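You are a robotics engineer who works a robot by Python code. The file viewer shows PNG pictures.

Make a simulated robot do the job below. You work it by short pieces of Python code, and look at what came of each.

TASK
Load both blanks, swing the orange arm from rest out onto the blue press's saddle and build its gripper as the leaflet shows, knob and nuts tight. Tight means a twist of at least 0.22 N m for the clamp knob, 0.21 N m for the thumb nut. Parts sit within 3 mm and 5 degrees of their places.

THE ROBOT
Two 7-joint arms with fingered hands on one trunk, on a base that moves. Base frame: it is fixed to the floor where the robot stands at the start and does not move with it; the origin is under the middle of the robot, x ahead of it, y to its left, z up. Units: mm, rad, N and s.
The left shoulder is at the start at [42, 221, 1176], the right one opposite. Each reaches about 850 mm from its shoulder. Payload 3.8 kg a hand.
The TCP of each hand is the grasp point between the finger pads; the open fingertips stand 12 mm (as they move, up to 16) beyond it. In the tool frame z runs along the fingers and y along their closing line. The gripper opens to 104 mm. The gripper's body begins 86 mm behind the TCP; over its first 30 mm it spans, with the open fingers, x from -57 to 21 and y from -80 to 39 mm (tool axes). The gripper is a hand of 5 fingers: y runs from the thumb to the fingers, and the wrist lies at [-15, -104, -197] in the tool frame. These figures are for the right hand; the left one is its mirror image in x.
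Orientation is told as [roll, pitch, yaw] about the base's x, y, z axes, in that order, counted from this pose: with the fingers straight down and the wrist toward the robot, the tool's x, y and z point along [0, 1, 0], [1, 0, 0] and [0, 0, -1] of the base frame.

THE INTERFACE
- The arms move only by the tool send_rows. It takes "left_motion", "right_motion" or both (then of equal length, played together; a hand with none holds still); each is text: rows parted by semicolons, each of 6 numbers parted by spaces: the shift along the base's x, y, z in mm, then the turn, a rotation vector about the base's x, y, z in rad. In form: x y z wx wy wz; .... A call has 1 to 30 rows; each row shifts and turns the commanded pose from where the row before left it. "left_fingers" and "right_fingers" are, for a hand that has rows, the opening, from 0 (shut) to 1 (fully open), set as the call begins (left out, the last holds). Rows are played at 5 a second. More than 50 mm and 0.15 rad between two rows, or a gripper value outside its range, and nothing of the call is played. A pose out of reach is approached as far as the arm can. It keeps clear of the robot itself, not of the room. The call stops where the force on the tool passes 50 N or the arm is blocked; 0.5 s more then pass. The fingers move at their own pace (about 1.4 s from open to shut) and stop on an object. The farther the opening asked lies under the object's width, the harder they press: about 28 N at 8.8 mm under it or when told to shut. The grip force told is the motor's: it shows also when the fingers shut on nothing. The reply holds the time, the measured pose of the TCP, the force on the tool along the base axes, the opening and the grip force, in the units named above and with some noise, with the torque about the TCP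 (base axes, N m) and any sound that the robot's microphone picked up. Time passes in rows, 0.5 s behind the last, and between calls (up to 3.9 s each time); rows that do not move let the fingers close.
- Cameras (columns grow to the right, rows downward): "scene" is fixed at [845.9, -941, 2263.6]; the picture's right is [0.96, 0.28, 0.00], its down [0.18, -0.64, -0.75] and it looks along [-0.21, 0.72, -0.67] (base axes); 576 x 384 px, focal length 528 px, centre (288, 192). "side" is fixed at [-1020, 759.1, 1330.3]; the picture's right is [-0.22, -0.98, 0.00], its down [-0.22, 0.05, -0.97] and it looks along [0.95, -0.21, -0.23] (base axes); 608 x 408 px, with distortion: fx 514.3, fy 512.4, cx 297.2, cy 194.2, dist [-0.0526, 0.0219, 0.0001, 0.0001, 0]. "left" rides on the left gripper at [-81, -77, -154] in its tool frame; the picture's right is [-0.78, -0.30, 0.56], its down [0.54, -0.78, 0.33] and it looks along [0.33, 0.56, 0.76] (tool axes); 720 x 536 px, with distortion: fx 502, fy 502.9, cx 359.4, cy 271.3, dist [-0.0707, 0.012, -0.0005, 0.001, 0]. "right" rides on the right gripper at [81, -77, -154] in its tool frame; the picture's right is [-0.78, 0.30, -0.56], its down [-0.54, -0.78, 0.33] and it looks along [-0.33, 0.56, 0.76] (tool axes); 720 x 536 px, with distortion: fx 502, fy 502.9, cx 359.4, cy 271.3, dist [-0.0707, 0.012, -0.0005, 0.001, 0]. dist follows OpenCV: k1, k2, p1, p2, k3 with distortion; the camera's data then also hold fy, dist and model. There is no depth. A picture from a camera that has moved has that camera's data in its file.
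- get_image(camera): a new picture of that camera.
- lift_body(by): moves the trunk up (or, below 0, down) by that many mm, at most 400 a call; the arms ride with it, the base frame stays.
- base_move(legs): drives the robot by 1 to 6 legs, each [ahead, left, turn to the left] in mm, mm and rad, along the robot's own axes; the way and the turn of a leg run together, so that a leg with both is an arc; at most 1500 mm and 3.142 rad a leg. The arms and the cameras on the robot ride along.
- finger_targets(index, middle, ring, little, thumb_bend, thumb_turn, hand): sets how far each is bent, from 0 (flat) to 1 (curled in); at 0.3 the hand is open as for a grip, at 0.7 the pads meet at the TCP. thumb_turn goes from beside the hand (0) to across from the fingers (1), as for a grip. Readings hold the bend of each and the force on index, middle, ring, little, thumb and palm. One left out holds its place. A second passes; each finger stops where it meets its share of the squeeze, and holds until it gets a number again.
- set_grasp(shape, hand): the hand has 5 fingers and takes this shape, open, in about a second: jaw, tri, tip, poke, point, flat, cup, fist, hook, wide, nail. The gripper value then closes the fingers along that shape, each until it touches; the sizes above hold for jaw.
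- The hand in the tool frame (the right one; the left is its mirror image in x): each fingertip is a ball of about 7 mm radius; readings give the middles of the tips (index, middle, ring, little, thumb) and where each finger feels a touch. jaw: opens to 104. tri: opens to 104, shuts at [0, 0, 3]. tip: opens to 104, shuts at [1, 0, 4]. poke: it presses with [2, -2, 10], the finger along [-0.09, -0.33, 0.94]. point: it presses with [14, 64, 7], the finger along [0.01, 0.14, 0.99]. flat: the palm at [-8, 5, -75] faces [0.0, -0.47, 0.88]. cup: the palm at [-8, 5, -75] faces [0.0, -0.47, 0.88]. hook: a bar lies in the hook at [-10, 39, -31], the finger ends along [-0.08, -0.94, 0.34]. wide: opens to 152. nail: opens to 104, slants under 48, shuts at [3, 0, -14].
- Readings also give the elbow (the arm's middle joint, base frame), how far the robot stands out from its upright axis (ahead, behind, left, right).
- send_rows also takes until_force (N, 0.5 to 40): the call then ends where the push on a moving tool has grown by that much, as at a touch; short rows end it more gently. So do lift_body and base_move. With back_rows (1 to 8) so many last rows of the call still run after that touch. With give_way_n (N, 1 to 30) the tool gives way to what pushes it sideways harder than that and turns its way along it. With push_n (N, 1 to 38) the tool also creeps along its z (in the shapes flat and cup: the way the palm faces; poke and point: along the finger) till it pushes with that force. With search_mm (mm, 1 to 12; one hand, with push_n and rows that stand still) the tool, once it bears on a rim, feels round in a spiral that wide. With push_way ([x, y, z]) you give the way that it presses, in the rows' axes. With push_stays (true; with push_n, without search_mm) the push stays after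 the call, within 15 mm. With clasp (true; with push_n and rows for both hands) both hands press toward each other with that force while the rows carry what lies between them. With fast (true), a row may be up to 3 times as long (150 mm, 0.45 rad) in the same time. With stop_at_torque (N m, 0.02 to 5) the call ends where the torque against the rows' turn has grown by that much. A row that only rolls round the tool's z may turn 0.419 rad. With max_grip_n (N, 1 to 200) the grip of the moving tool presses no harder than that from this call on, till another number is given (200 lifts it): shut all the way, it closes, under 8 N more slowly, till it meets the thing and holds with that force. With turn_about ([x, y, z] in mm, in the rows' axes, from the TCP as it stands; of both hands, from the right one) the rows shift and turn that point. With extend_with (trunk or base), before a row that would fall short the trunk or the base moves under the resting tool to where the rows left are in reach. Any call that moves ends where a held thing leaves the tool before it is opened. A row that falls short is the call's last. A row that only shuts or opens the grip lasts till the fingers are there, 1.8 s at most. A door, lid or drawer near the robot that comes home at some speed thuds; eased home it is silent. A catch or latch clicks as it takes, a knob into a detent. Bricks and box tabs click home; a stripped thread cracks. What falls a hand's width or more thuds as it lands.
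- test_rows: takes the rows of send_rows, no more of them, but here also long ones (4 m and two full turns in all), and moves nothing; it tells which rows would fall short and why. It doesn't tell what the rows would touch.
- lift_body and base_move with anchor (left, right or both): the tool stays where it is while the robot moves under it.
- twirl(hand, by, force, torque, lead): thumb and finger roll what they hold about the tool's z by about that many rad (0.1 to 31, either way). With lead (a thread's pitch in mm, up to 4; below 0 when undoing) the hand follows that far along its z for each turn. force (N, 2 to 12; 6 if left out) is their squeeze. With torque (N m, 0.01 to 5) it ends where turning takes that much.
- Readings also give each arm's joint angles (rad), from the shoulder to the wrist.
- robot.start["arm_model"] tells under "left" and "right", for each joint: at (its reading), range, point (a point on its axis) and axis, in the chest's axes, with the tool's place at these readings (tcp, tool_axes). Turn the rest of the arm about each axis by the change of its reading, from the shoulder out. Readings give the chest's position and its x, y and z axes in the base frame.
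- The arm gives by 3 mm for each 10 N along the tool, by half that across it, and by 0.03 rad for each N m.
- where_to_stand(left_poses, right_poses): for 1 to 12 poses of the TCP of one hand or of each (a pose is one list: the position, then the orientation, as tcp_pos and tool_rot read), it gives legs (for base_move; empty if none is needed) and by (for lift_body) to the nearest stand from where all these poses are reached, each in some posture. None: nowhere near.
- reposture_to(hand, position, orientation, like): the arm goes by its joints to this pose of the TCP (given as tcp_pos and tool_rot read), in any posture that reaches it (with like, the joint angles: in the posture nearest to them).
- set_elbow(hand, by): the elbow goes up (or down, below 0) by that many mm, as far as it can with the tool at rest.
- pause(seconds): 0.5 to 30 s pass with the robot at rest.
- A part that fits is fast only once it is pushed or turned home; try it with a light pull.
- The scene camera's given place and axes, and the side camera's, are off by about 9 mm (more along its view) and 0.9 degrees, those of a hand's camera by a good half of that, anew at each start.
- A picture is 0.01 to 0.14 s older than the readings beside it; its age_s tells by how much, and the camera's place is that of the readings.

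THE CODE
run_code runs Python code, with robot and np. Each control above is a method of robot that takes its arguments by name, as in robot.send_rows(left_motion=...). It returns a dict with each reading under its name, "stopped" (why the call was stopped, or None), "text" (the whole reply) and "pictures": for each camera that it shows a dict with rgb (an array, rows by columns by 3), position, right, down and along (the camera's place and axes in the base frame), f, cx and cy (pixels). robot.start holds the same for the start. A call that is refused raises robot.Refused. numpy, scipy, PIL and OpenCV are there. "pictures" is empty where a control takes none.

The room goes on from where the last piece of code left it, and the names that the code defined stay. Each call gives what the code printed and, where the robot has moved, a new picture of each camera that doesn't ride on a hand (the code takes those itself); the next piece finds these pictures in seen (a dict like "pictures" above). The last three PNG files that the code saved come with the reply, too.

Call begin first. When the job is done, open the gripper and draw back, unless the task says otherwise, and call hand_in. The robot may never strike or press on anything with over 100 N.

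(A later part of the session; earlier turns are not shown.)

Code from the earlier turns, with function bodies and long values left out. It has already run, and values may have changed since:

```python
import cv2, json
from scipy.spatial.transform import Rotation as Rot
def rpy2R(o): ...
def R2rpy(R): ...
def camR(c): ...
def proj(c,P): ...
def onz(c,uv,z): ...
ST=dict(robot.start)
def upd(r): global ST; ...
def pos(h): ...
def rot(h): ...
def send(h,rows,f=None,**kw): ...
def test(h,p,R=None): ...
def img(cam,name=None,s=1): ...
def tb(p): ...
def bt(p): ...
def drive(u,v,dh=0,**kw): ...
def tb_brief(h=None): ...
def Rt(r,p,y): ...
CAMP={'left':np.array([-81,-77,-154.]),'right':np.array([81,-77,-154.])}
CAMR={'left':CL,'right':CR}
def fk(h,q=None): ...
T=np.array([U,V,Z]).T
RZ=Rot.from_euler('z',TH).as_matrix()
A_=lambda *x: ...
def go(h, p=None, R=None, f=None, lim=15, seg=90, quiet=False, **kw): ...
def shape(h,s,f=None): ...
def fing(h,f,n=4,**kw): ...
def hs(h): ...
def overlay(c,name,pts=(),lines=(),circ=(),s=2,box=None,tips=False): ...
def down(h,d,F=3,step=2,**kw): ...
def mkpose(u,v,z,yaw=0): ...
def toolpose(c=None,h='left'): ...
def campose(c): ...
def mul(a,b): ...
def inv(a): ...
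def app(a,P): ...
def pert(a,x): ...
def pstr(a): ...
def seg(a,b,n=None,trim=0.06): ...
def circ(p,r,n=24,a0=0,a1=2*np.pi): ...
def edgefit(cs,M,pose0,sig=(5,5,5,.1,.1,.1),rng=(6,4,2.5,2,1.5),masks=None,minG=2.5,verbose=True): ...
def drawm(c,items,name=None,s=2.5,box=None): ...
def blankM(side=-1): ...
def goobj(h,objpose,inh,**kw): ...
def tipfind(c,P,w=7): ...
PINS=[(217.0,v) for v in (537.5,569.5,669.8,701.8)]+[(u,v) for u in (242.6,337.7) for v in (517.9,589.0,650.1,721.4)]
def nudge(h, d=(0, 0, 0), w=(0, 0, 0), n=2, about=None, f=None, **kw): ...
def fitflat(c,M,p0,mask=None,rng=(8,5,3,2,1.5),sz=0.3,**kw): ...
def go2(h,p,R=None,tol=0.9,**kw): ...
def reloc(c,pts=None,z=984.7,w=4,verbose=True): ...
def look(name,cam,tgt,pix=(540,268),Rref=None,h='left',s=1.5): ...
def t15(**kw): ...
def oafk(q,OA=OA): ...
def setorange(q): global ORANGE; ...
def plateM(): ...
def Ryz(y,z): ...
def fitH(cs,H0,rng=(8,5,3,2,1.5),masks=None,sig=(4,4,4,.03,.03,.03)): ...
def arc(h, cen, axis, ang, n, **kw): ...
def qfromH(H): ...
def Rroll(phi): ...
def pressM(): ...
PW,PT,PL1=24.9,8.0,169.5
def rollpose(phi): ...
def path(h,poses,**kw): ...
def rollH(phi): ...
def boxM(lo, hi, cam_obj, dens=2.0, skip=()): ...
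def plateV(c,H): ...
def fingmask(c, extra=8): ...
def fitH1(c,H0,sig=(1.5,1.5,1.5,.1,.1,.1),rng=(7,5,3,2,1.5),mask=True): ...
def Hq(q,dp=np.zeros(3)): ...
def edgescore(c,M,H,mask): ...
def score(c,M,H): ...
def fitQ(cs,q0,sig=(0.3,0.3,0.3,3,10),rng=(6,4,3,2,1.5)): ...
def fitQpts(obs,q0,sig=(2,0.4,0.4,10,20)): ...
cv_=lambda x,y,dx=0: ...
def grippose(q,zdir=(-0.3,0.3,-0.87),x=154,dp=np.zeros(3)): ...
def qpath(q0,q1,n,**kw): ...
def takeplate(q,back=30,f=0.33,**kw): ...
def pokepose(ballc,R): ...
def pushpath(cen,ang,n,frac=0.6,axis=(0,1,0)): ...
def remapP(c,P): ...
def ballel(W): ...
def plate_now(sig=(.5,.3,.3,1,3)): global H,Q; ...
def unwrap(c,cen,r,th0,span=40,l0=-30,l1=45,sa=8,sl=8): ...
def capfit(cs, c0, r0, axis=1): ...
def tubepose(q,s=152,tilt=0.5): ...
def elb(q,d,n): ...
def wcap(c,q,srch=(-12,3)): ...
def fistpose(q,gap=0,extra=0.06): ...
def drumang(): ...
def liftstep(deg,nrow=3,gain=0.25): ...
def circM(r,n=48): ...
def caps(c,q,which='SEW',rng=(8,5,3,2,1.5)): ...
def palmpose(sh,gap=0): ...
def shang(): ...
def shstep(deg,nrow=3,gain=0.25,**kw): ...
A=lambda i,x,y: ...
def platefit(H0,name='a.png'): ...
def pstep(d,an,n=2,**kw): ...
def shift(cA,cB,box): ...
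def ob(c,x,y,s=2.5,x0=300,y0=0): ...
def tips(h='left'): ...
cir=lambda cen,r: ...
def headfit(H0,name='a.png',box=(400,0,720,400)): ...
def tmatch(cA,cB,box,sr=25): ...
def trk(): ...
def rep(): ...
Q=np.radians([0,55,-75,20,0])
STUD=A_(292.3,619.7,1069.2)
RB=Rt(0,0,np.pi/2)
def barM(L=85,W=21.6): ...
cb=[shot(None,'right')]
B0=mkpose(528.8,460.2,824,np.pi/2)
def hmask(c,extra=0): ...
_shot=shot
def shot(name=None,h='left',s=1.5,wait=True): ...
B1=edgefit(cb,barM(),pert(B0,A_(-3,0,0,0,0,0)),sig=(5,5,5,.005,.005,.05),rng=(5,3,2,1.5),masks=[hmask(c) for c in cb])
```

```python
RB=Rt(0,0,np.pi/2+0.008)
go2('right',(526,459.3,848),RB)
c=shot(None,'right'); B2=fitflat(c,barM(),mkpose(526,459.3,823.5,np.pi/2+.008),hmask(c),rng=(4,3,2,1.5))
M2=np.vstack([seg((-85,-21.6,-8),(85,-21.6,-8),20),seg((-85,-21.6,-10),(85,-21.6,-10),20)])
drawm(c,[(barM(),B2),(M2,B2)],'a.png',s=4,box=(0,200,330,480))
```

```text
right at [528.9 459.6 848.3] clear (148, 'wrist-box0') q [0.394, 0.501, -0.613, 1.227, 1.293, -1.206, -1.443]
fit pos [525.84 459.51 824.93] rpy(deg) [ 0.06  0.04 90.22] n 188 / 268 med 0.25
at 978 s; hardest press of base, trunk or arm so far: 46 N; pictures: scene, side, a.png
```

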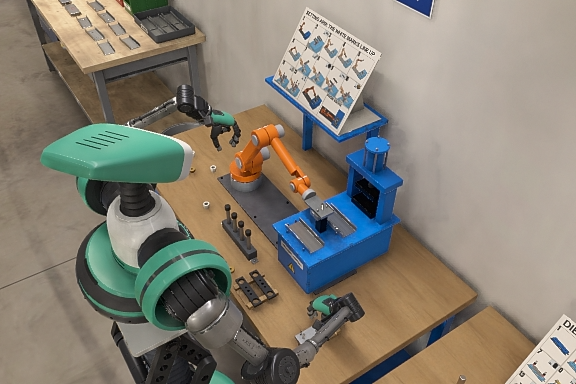

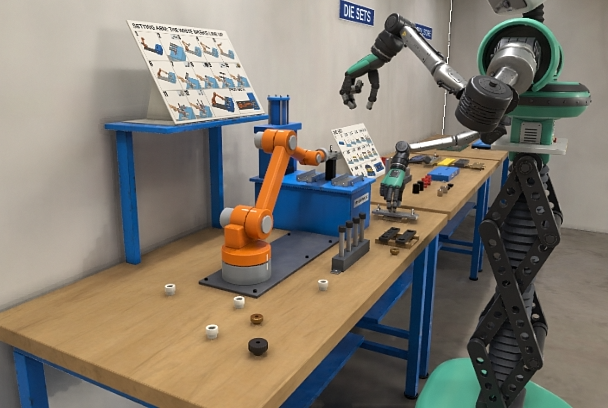

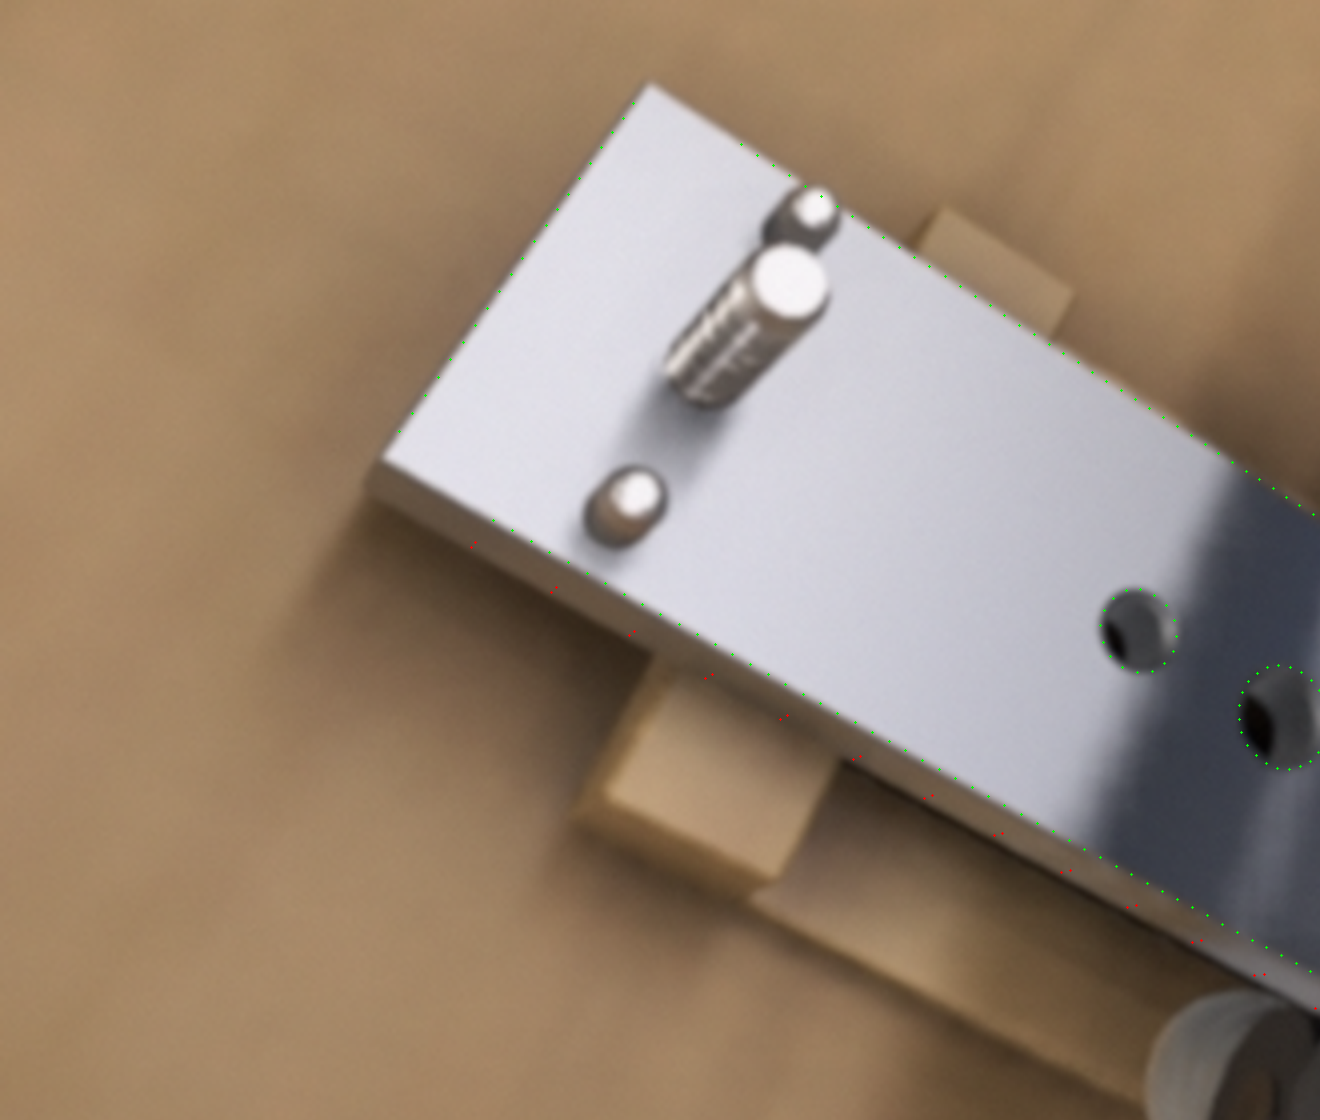

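```python
def trim(h,p,R=None,tol=0.5,n=5,gain=0.8,verbose=True):
    R=rot(h) if R is None else R
    for i in range(n):
        e=bt(p)-pos(h); w=Rot.from_matrix(R@rot(h).T).as_rotvec()
        if np.linalg.norm(e)<tol and np.linalg.norm(w)<0.005: break
        r=send(h,[np.r_[e*gain,w*gain],np.zeros(6)]); assert not r['stopped'],r['stopped']
    if verbose: print('trim',i,tb(pos(h)).round(1),'err',tb(bt(p)-pos(h)).round(1),'ang %.3f'%np.linalg.norm(Rot.from_matrix(R@rot(h).T).as_rotvec()))
RB=Rt(0,0,np.pi/2+0.004)
trim('right',(525.8,459.5,846),RB)
r=down('right',22,F=2.5,step=3); assert not r['stopped']
trim('right',(525.8,459.5,823.2),RB)
c=shot(None,'right'); B2=fitflat(c,barM(),B2,hmask(c),rng=(4,3,2,1.5)); print(tips('right').round(1)); drawm(c,[(barM(),B2)],'a.png',s=2)
```

```text
trim 4 [525.3 459.3 847.8] err [ 0.5  0.2 -1.8] ang 0.005
right p [524.7 458.5 824.9] F [ 0.6  0.1 -0.1] M [-0.01 -0.01  0.01] w 64.4 g 0.1 ff [0.0, 0.0, 0.0, 0.0, 0.1, 0.0] stop None
trim 4 [527.2 460.2 822.1] err [-1.4 -0.7  1.1] ang 0.008
fit pos [526.36 459.32 823.64] rpy(deg) [ 0.08  0.06 90.29] n 183 / 268 med 0.24
[[488.1 452.8 817.7]
 [487.4 469.5 817.3]
 [533.8 485.9 878.1]
 [535.  496.5 885.2]
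 [566.8 459.7 819.9]]
at 988 s; hardest press of base, trunk or arm so far: 46 N; pictures: scene, side, a.png
```

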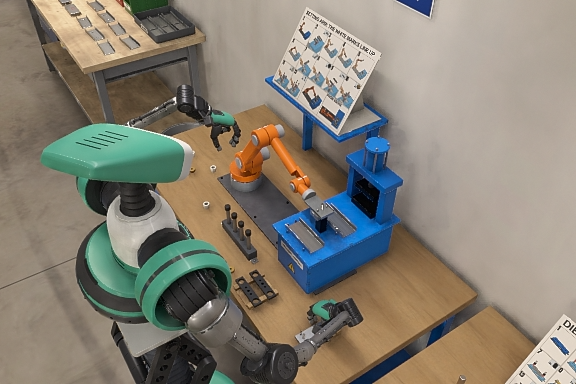

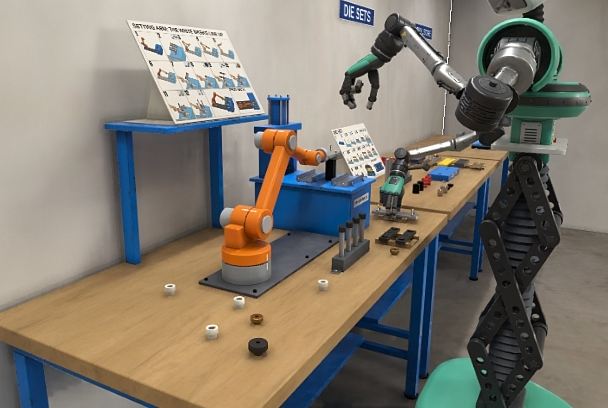

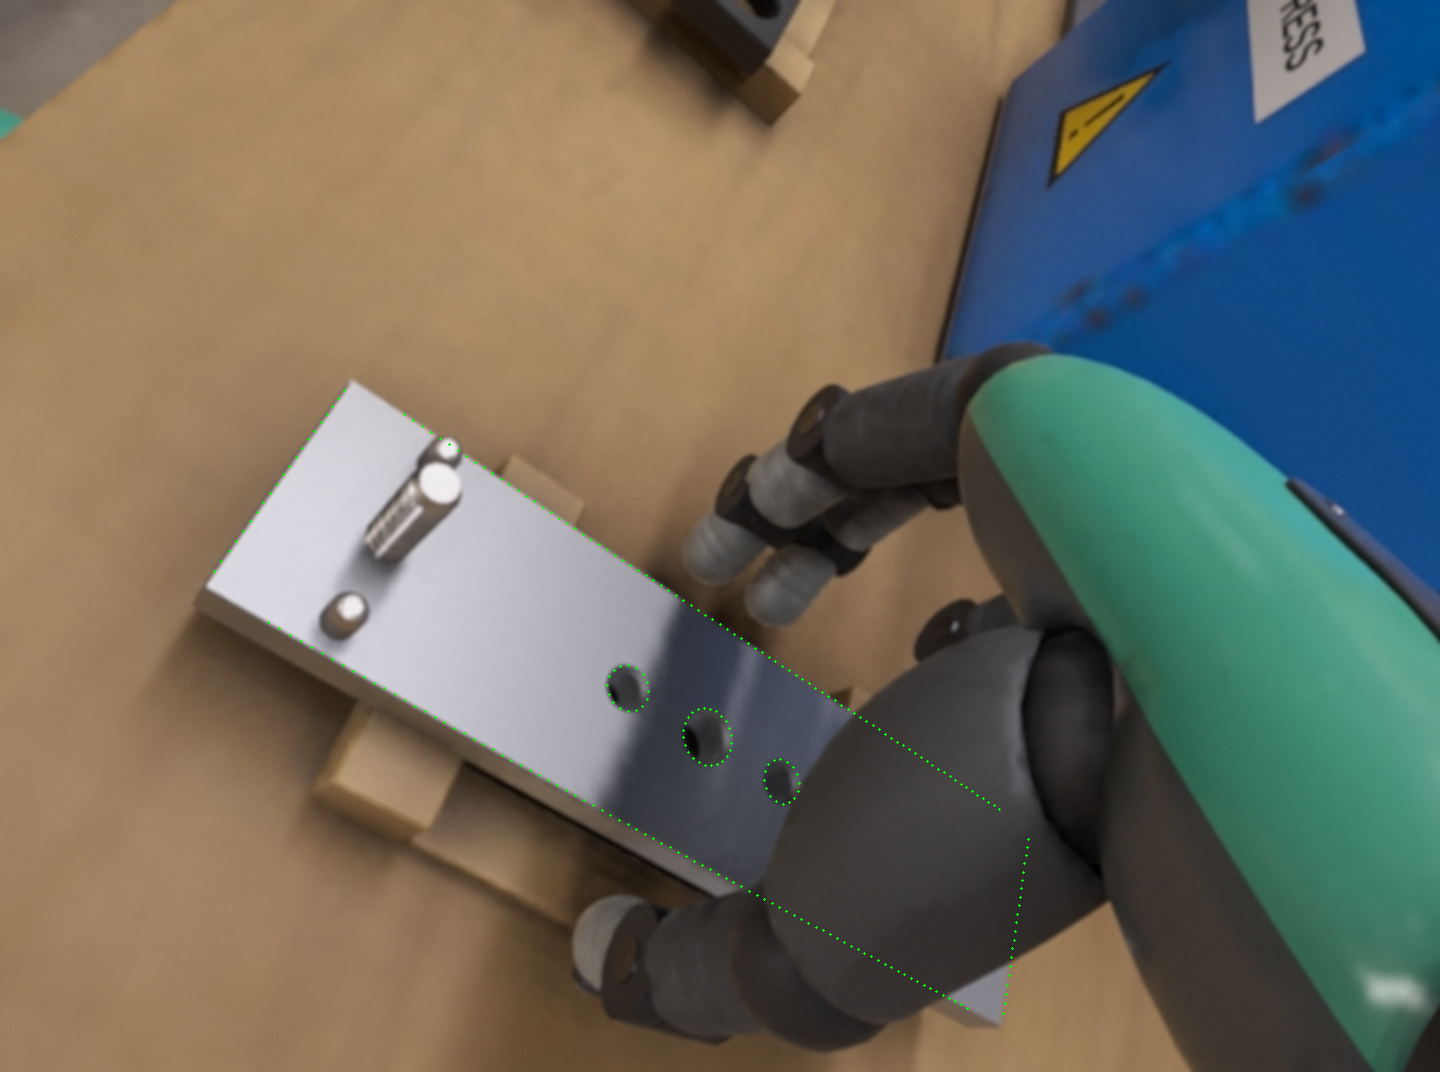

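```python
nudge('right',(-0.5,-0.5,0.7),n=1)
fing('right',0.0,n=7,max_grip_n=8); hs('right')
fing('right',0.0,n=4,max_grip_n=22); hs('right'); print(tips('right').round(1))
F0r=tb(ST['right_mean force'])
r=nudge('right',(0,0,16),n=4); upd(robot.pause(seconds=1)); hs('right'); print(tb(ST['right_mean force']))
def inhand(h,M,guess,sig=(3,3,2,.08,.08,.08),name='a.png',rng=(6,4,3,2,1.5),s=2,box=None):
    c=shot(None,h); po=edgefit(c,M,mul(toolpose(c),guess),sig=sig,rng=rng,masks=[hmask(c)])
    ih=mul(inv(toolpose(c)),po); print('in hand',pstr(ih))
    if name: drawm(c,[(M,po)],name,s=s,box=box)
    return c,po,ih
IH=mul(inv(toolpose(c)),B2)
c,po,IH=inhand('right',barM(),IH)
```

```text
right p [526.4 460.  823.1] F [-0.7  1.4 -0.1] M [ 0.01 -0.02 -0.05] w 37.8 g 8.1 ff [4.4, 4.1, 0.0, 0.0, 8.6, 0.0] stop None
right p [526.4 460.  823.2] F [-0.2  0.5 -0.2] M [ 0.01 -0.03 -0.03] w 33.4 g 21.7 ff [10.7, 10.3, 0.1, 0.1, 21.1, 0.0] stop None
[[504.8 451.5 818.8]
 [504.4 468.3 819.6]
 [530.2 484.7 887.9]
 [532.  496.6 894.1]
 [557.6 459.7 820.5]]
right p [523.8 460.1 838. ] F [ 0.7  0.4 -1.7] M [-0.03  0.02 -0.02] w 32.9 g 22.4 ff [11.8, 10.9, 0.0, 0.0, 22.7, 0.0] stop None
[ 0.147  0.075 -1.86 ]
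fit pos [525.98 458.95 841.4 ] rpy(deg) [ 0.41  0.1  90.28] n 148 / 268 med 0.23
in hand pos [ 1.18 -2.18 -3.38] rpy(deg) [-179.3    -0.04  179.83]
at 994 s; hardest press of base, trunk or arm so far: 46 N; pictures: scene, side, a.png
```

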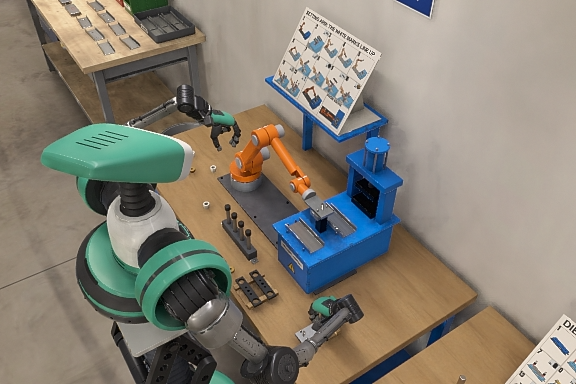

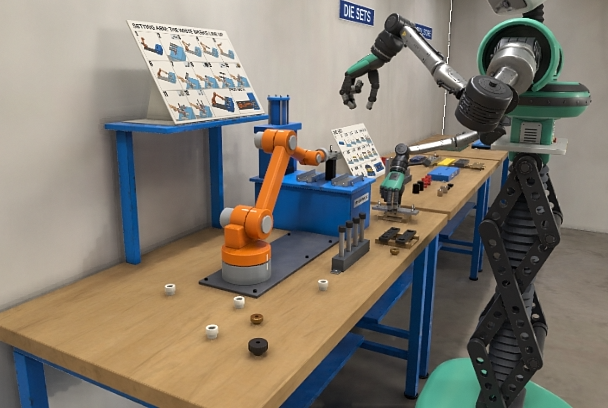

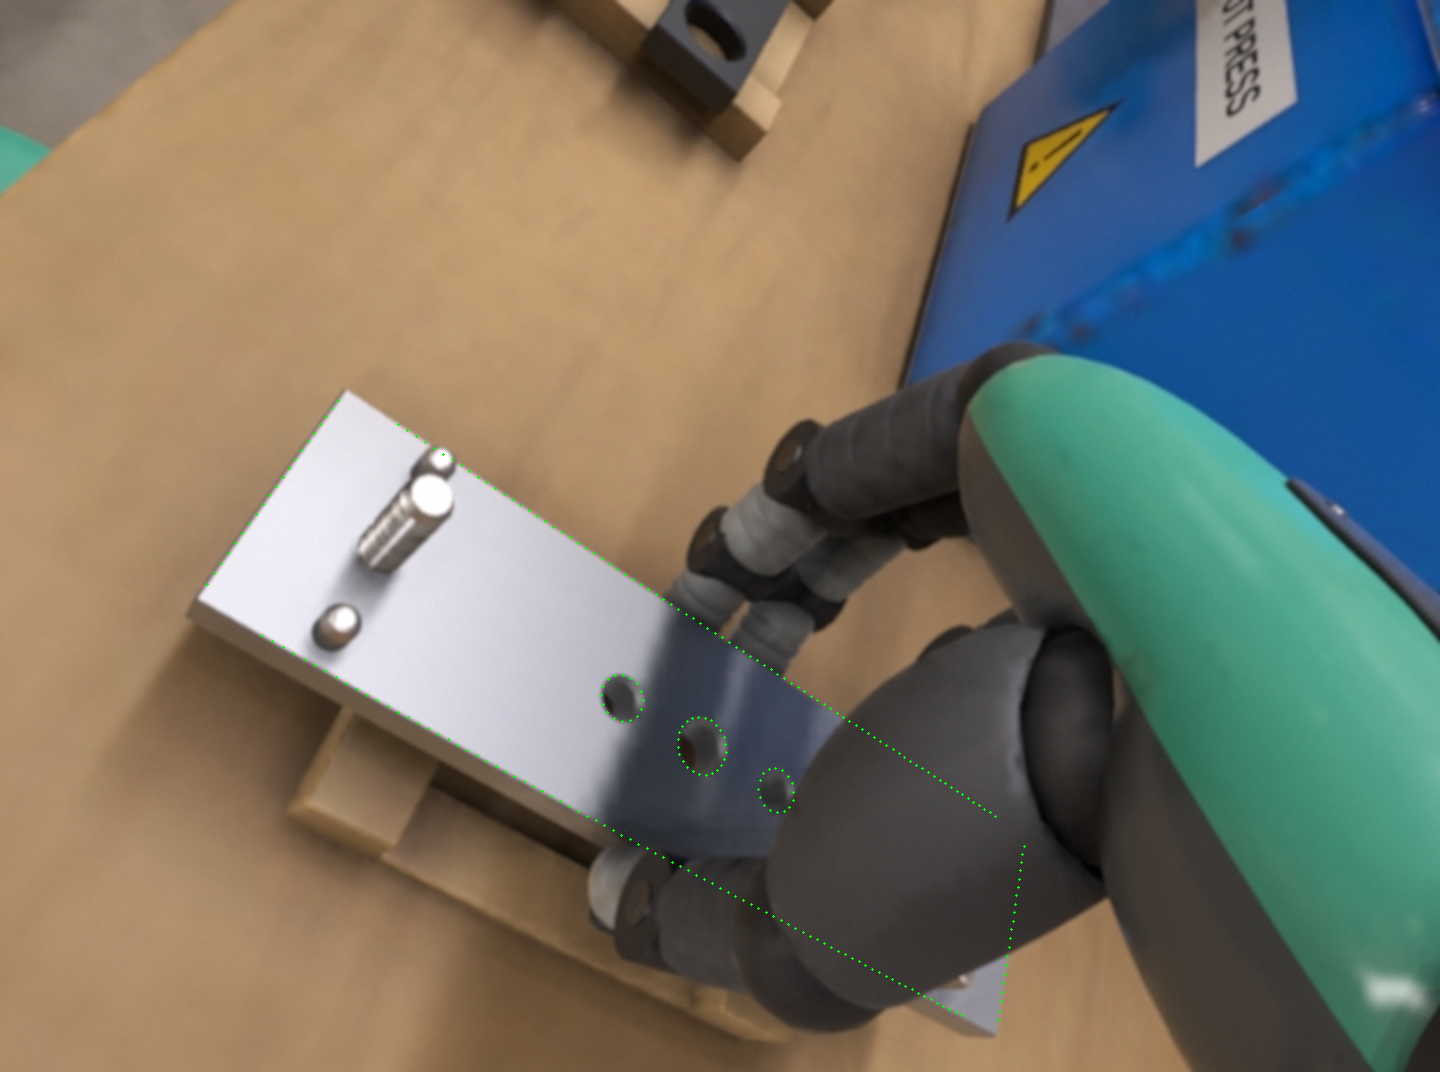

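```python
go('right',(526,460,1130),RB,step=25); hs('right')
go('right',(345,640,1135),RB,step=25); ca=shot(None,'right')
go('right',(325,665,1130),RB,step=25); cb_=shot(None,'right'); hs('right')
SP=[(0,0,24),(0,18,7.6),(0,-18,7.6)]
def plM(): return np.vstack([seg((-60,-PW,0),(29,-PW,0)),seg((-60,PW,0),(29,PW,0)),seg((29.4,-PW,0),(29.4,PW,0)),circ((0,0,24),3.5,16)])
for c,nm in ((ca,'a'),(cb_,'b')): overlay(c,nm+'.png',pts=[STUD+A_(-3,0,0)+A_(*p) for p in SP]+[(p[0]-3,p[1],984.7) for p in PINS],s=2)
```

```text
right at [ 527.8  457.4 1129.9] err 3.2 0.006 clear (308, 'wrist-orange4') elb [ 766.  201. 1201.] q [0.607, 0.702, -0.438, 1.806, 1.478, -1.635, -0.89]
right p [ 527.8  457.4 1129.9] F [ 0.3  0.1 -2.8] M [0.   0.   0.01] w 33.3 g 22.5 ff [12.2, 10.3, 0.0, 0.0, 22.5, 0.1] stop None
right at [ 343.   637.2 1137.6] err 4.3 0.002 clear (90, 'wrist-box2') elb [ 523.  331. 1354.] q [1.415, -0.161, -0.677, 0.208, 1.271, -1.41, -1.337]
right at [ 343.3  637.5 1137.3] err 33.8 0.002 clear (90, 'wrist-box2') elb [ 523.  331. 1354.] q [1.415, -0.161, -0.679, 0.209, 1.271, -1.41, -1.337]
right p [ 343.1  637.5 1137.2] F [ 0.6  0.5 -2.6] M [ 0.03 -0.   -0.04] w 32.3 g 22.3 ff [10.7, 11.5, 0.0, 0.1, 22.2, 0.0] stop None
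at 1004 s; hardest press of base, trunk or arm so far: 46 N; pictures: scene, side, a.png, b.png
```

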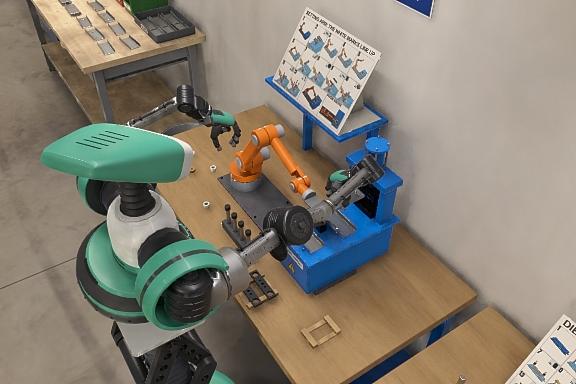

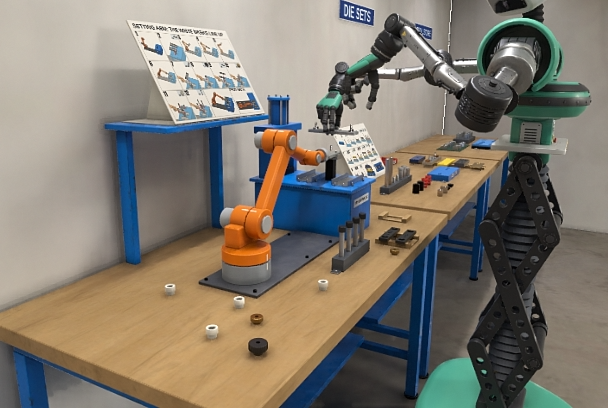

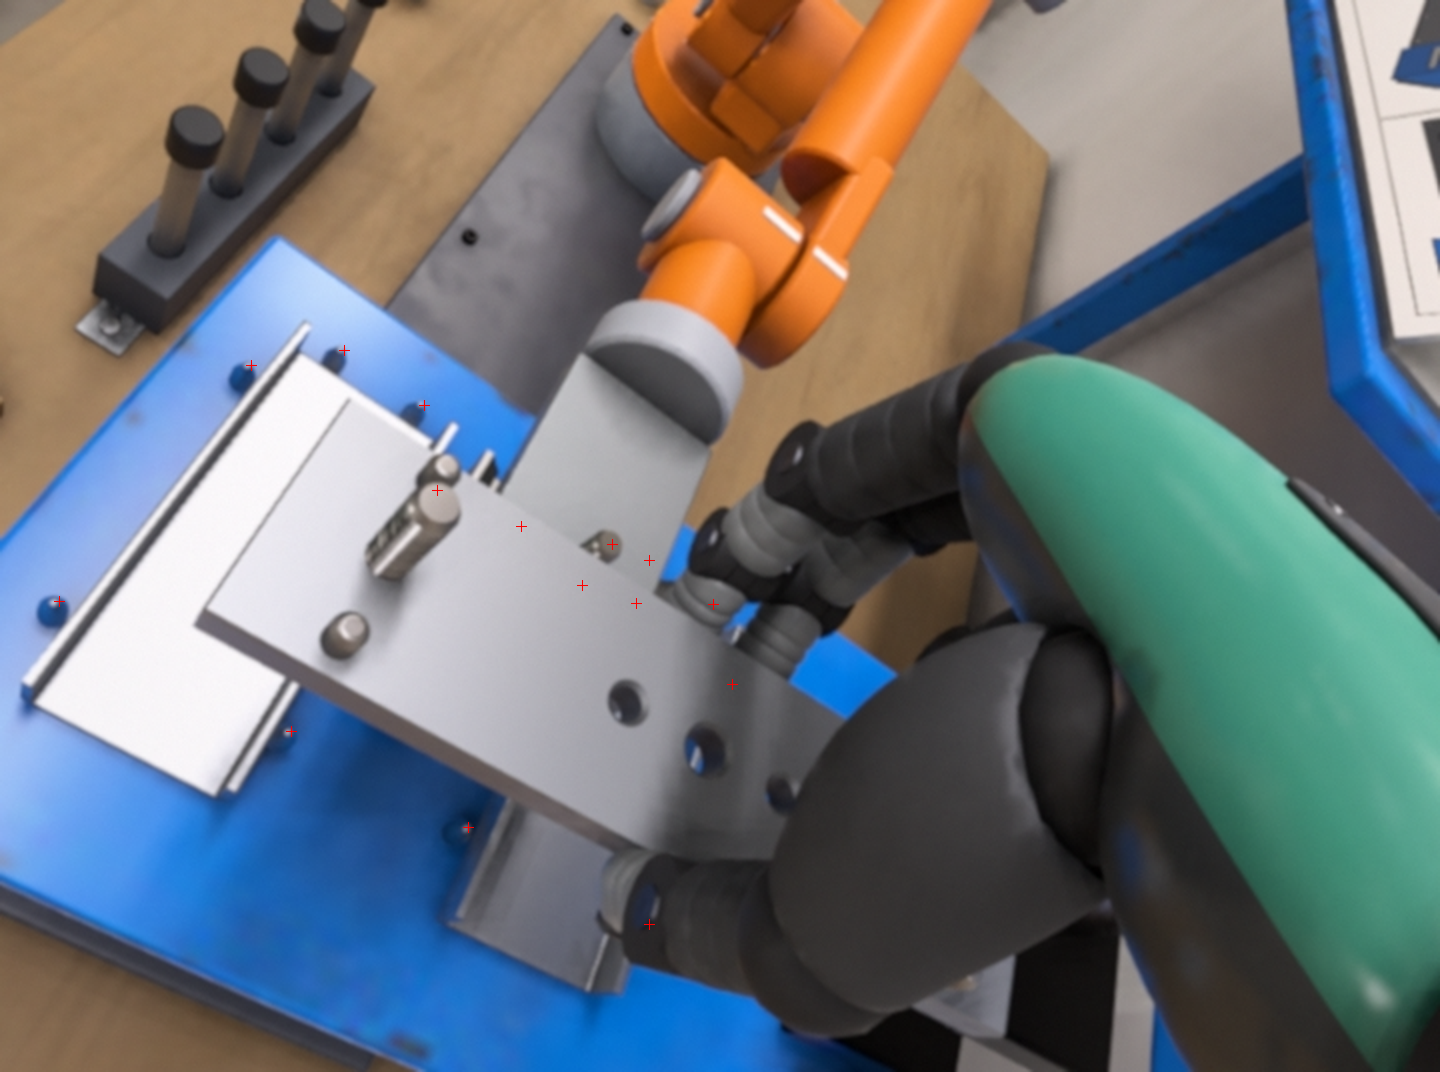

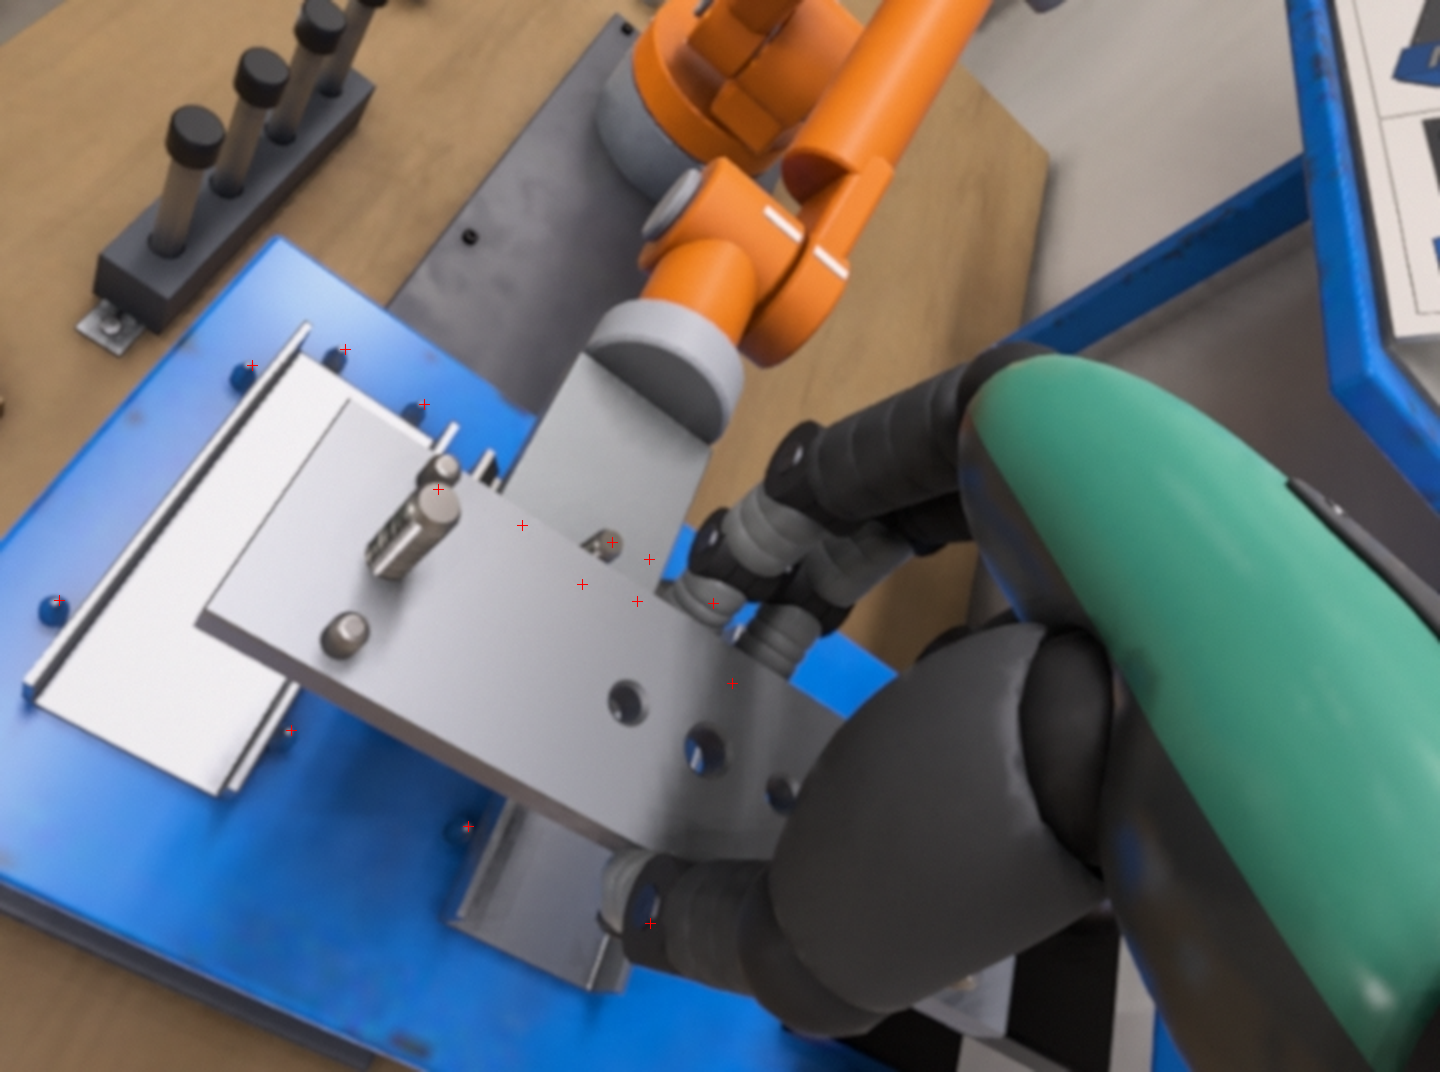

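```python
go('right',(430,580,1140),RB,step=25)
drive(275,72)
c,po,IH=inhand('right',barM(),IH,name=None)
go('right',(355,635,1128),RB,step=25); ca=shot(None,'right')
overlay(ca,'a.png',pts=[STUD+A_(-3,0,0)+A_(*p) for p in SP]+[(p[0]-3,p[1],984.7) for p in PINS],s=2); tb_brief()
```

```text
right at [ 428.2  580.3 1139. ] err 2.1 0.002 clear (169, 'wrist-box2') elb [ 672.  306. 1258.] q [1.087, 0.351, -0.787, 1.161, 1.438, -1.522, -0.988]
drive (array([268.197,  77.877]), np.float64(-0.001338668851224356)) None
fit pos [ 332.29  613.26 1142.54] rpy(deg) [-1.33  0.63 89.34] n 137 / 268 med 0.07
in hand pos [ 0.13 -1.9  -3.13] rpy(deg) [ 178.9    -0.52 -179.53]
right at [ 355.1  637.3 1126.8] err 2.6 0.003 clear (90, 'wrist-box2') elb [ 568.  345. 1270.] q [1.122, 0.328, -0.782, 1.004, 1.442, -1.531, -1.105]
left p [ -55.443  453.485 1251.   ] F [ 0.611 -0.397  0.2  ] M [ 0.006 -0.022 -0.01 ] w 31.1 g 0.1 elb [-226.485  116.641 1271.4  ] q [0.037, 1.185, 0.38, 2.327, 1.162, -1.597, 0.564] stop None
right p [ 355.158  637.203 1126.9  ] F [-0.516  0.744 -2.3  ] M [-0.006  0.022 -0.04 ] w 32.4 g 21.7 elb [ 567.916  345.375 1269.8  ] q [1.122, 0.328, -0.782, 1.004, 1.442, -1.531, -1.105] stop None
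at 1011 s; hardest press of base, trunk or arm so far: 46 N; pictures: scene, side, a.png
```

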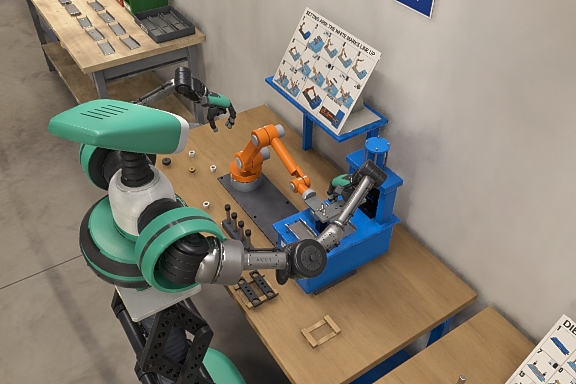

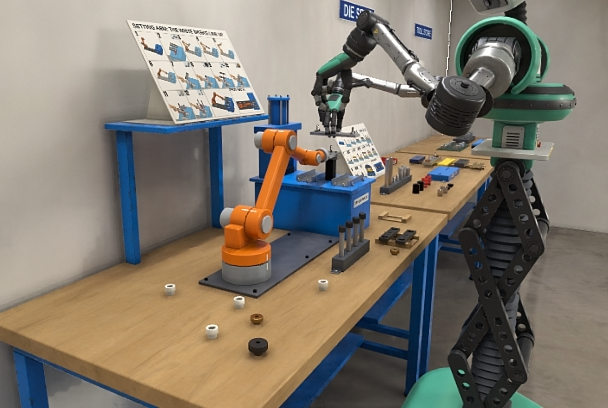

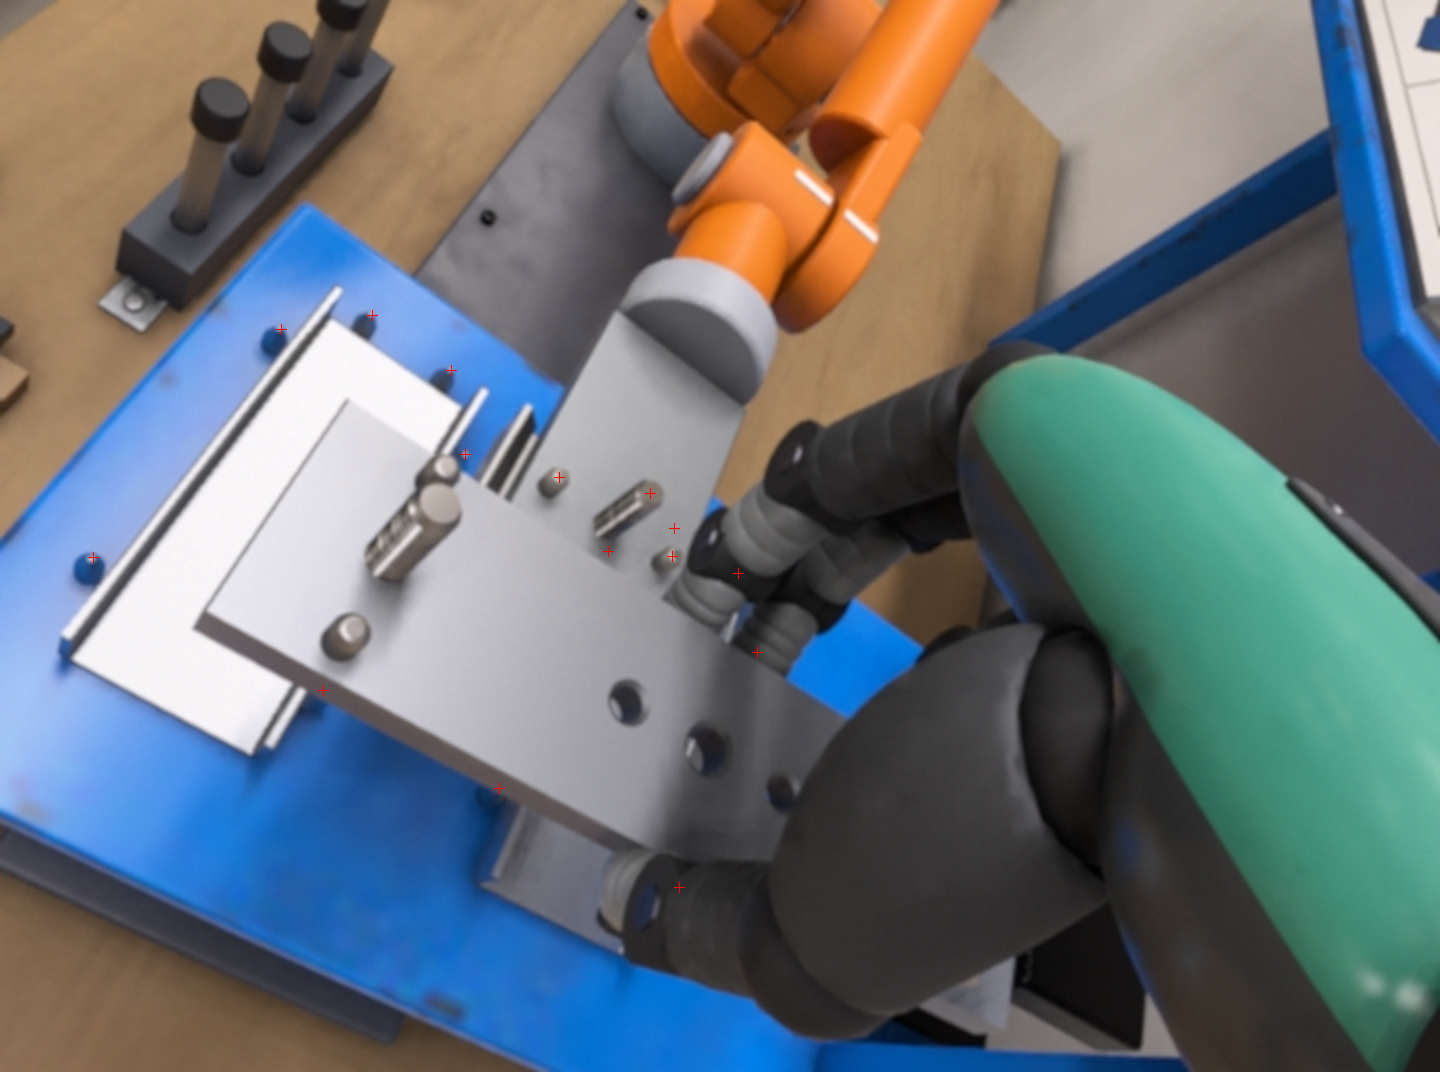

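```python
def onzpix(c,x,y,z,s=2): return tb(onz(c,((x+.5)/s-.5,(y+.5)/s-.5),z))
print(onzpix(ca,650,494,1093.2),onzpix(ca,559,477,1076.8),onzpix(ca,671,555,1076.8))
c,po,IH=inhand('right',barM(),IH,name=None)
IHu=(IH[0],IH[1]+A_(-0.2,0.2,0.4))
SR=A_(289.4,619.7,1069.2)
def objgo(h,P,yaw,ih,tr=True,**kw):
    tp=mul(mkpose(*P,yaw),inv(ih)); go(h,tp[1],T@tp[0],quiet=True,**kw)
    if tr: trim(h,tp[1],T@tp[0],tol=0.7,n=3,gain=0.6)
    print('obj',pstr(mul(toolpose(None,h),ih)))
objgo('right',(SR[0],SR[1],1125),np.pi/2,IHu,tr=False,step=20)
objgo('right',(SR[0],SR[1],1109),np.pi/2,IHu,step=8)
c,po,IH=inhand('right',barM(),IH); hs('right')
```

```text
[ 289.488  619.693 1093.2  ] [ 289.202  601.58  1076.8  ] [ 289.315  637.164 1076.8  ]
fit pos [ 357.48  637.64 1130.86] rpy(deg) [-0.82  0.22 91.52] n 143 / 268 med 0.03
in hand pos [-0.41 -2.33 -3.96] rpy(deg) [179.18  -0.05 178.7 ]
obj pos [ 288.71  618.81 1125.63] rpy(deg) [ 0.08 -0.49 90.14]
trim 2 [ 288.8  619.5 1103.9] err [-1.6 -0.3  1.6] ang 0.005
obj pos [ 290.99  620.   1107.43] rpy(deg) [ 0.15 -0.26 89.91]
fit pos [ 289.48  619.35 1107.6 ] rpy(deg) [ 0.25 -0.33 89.42] n 143 / 268 med 0.11
in hand pos [ 0.22 -0.77 -3.61] rpy(deg) [179.28   0.03 179.19]
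right p [ 288.7  619.6 1104. ] F [-0.3  0.  -2.6] M [0.01 0.01 0.03] w 32.3 g 22.1 ff [10.8, 10.8, 0.0, 0.0, 21.5, 0.0] stop None
at 1016 s; hardest press of base, trunk or arm so far: 46 N; pictures: scene, side, a.png
```

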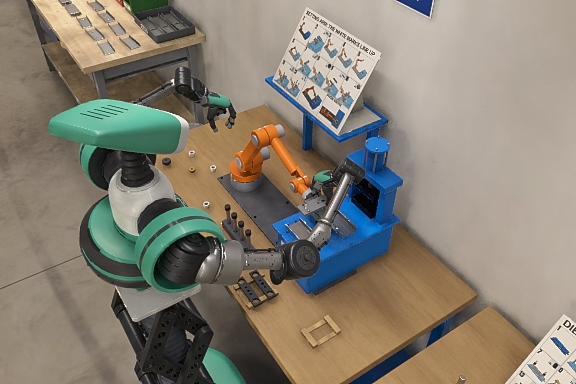

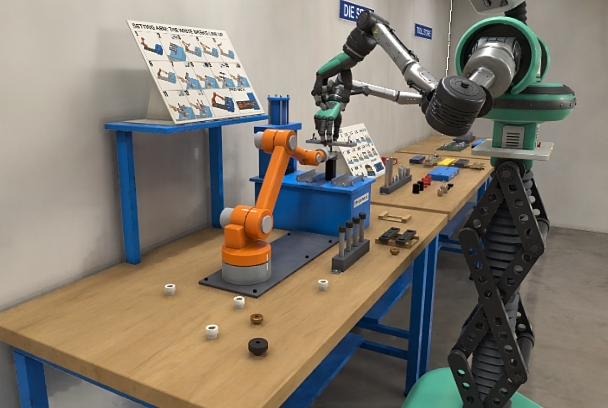

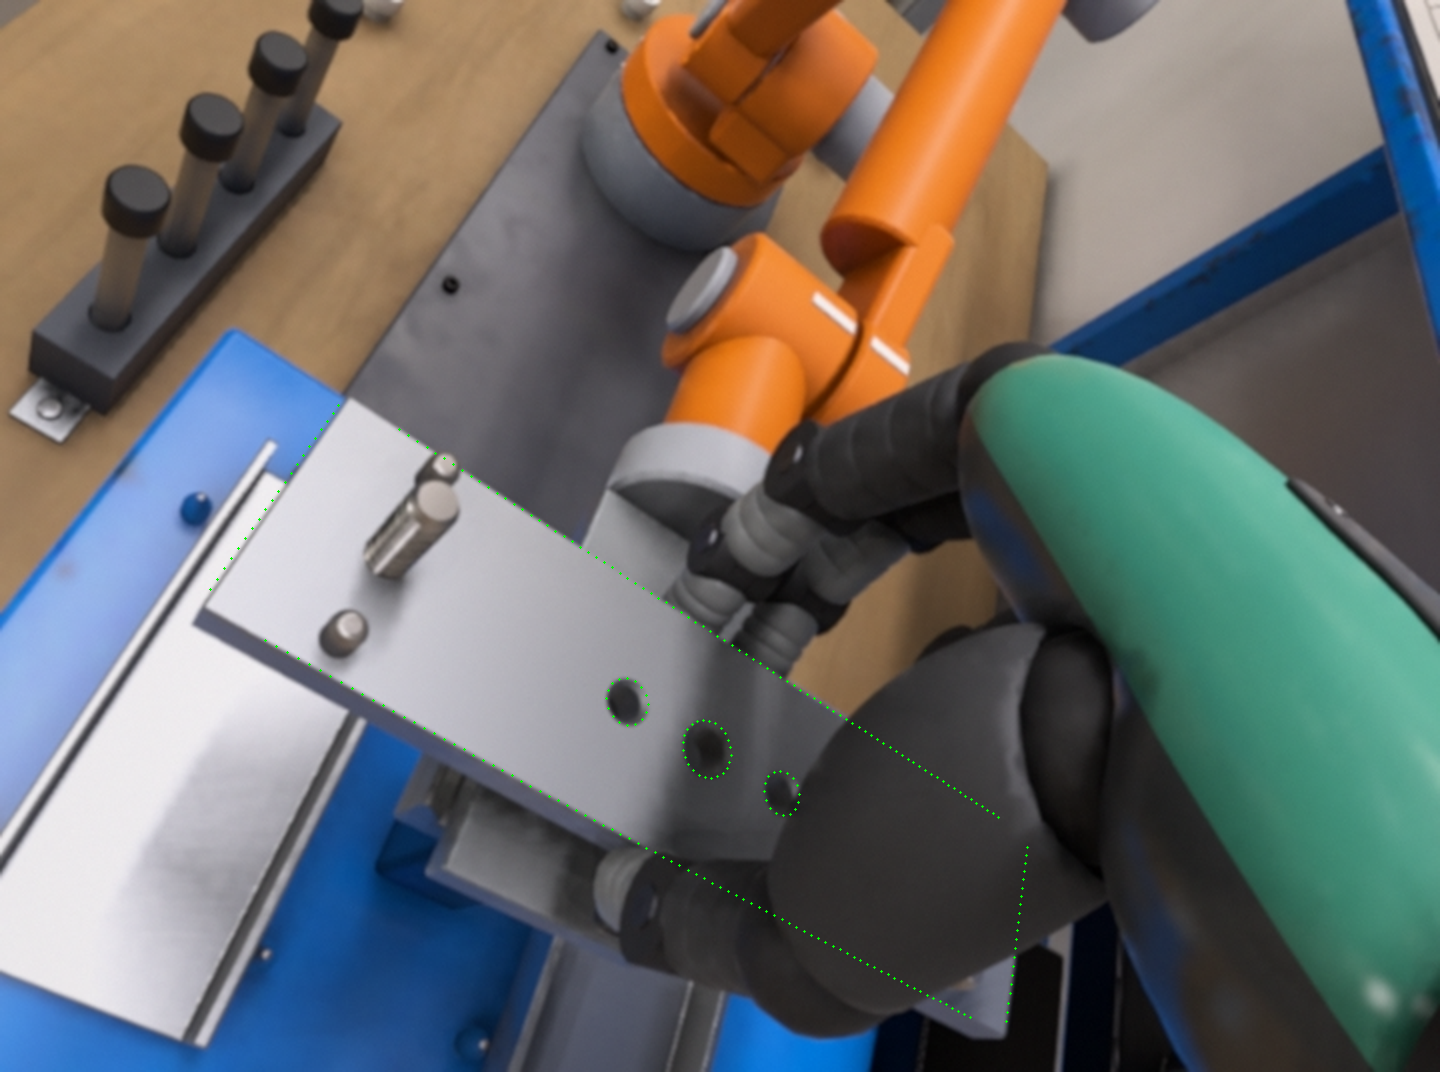

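```python
print(CAMP,CAMR['right'])
for i in range(6):
    r=robot.get_image(camera='right'); cc=r['pictures']['right']; 
    has='right_tcp_pos' in r
    Rt_=camR(cc)@CAMR['right'].T; p_=np.array(cc['position'])-Rt_@CAMP['right']
    print(tb(p_).round(2),R2rpy(RZ.T@Rt_).round(4),has and (tb(r['right_tcp_pos']).round(2),R2rpy(RZ.T@rpy2R(r['right_tool_rot'])).round(4)),r.get('time'))
```

```text
{'left': array([ -81.,  -77., -154.]), 'right': array([  81.,  -77., -154.])} [[-0.775 -0.536 -0.334]
 [ 0.297 -0.776  0.557]
 [-0.558  0.332  0.761]]
[ 286.76  619.52 1104.01] [-0.003 -0.018  1.546] False None
[ 286.76  619.52 1104.01] [-0.003 -0.018  1.546] False None
[ 286.76  619.52 1104.01] [-0.003 -0.018  1.546] False None
[ 286.76  619.52 1104.01] [-0.003 -0.018  1.546] False None
[ 286.76  619.52 1104.01] [-0.003 -0.018  1.546] False None
[ 286.76  619.52 1104.01] [-0.003 -0.018  1.546] False None
at 1016 s; hardest press of base, trunk or arm so far: 46 N; pictures: none, as the robot has not moved
```

```python
for i in range(5):
    upd(robot.pause(seconds=0.5)); cc=img('right')
    Rt_=camR(cc)@CAMR['right'].T; p_=np.array(cc['position'])-Rt_@CAMP['right']
    P,Rf=fk('right')
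    print(tb(p_).round(2),R2rpy(RZ.T@Rt_).round(4),'|',tb(pos('right')).round(2),R2rpy(RZ.T@rot('right')).round(4),'|',tb(P[-1]).round(1),ST['right_joint angles'])
print(c['tcp'],tb(c['tcp']),R2rpy(RZ.T@c['R']))
```

```text
[ 286.74  619.51 1104.02] [-0.003 -0.018  1.546] | [ 288.66  619.61 1104.1 ] [-0.005 -0.017  1.547] | [ 286.   619.4 1105.3] [1.051, 0.253, -0.812, 1.093, 1.374, -1.422, -0.977]
[ 286.75  619.51 1103.91] [-0.003 -0.018  1.546] | [ 288.66  619.61 1104.  ] [-0.005 -0.017  1.547] | [ 286.   619.4 1105.3] [1.051, 0.253, -0.812, 1.093, 1.374, -1.422, -0.977]
[ 286.76  619.52 1103.91] [-0.003 -0.018  1.546] | [ 288.66  619.61 1104.  ] [-0.005 -0.017  1.547] | [ 286.   619.4 1105.3] [1.051, 0.253, -0.812, 1.093, 1.374, -1.422, -0.977]
[ 286.76  619.52 1103.91] [-0.003 -0.018  1.546] | [ 288.66  619.61 1104.  ] [-0.005 -0.017  1.547] | [ 286.   619.4 1105.3] [1.051, 0.253, -0.812, 1.093, 1.374, -1.422, -0.977]
[ 286.76  619.52 1103.91] [-0.003 -0.018  1.546] | [ 288.66  619.61 1104.  ] [-0.005 -0.017  1.547] | [ 286.   619.4 1105.3] [1.051, 0.253, -0.812, 1.093, 1.374, -1.422, -0.977]
[ 624.6  277.7 1104. ] [ 288.663  619.609 1104.   ] [-0.005 -0.017  1.547]
at 1019 s; hardest press of base, trunk or arm so far: 46 N; pictures: scene, side
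```

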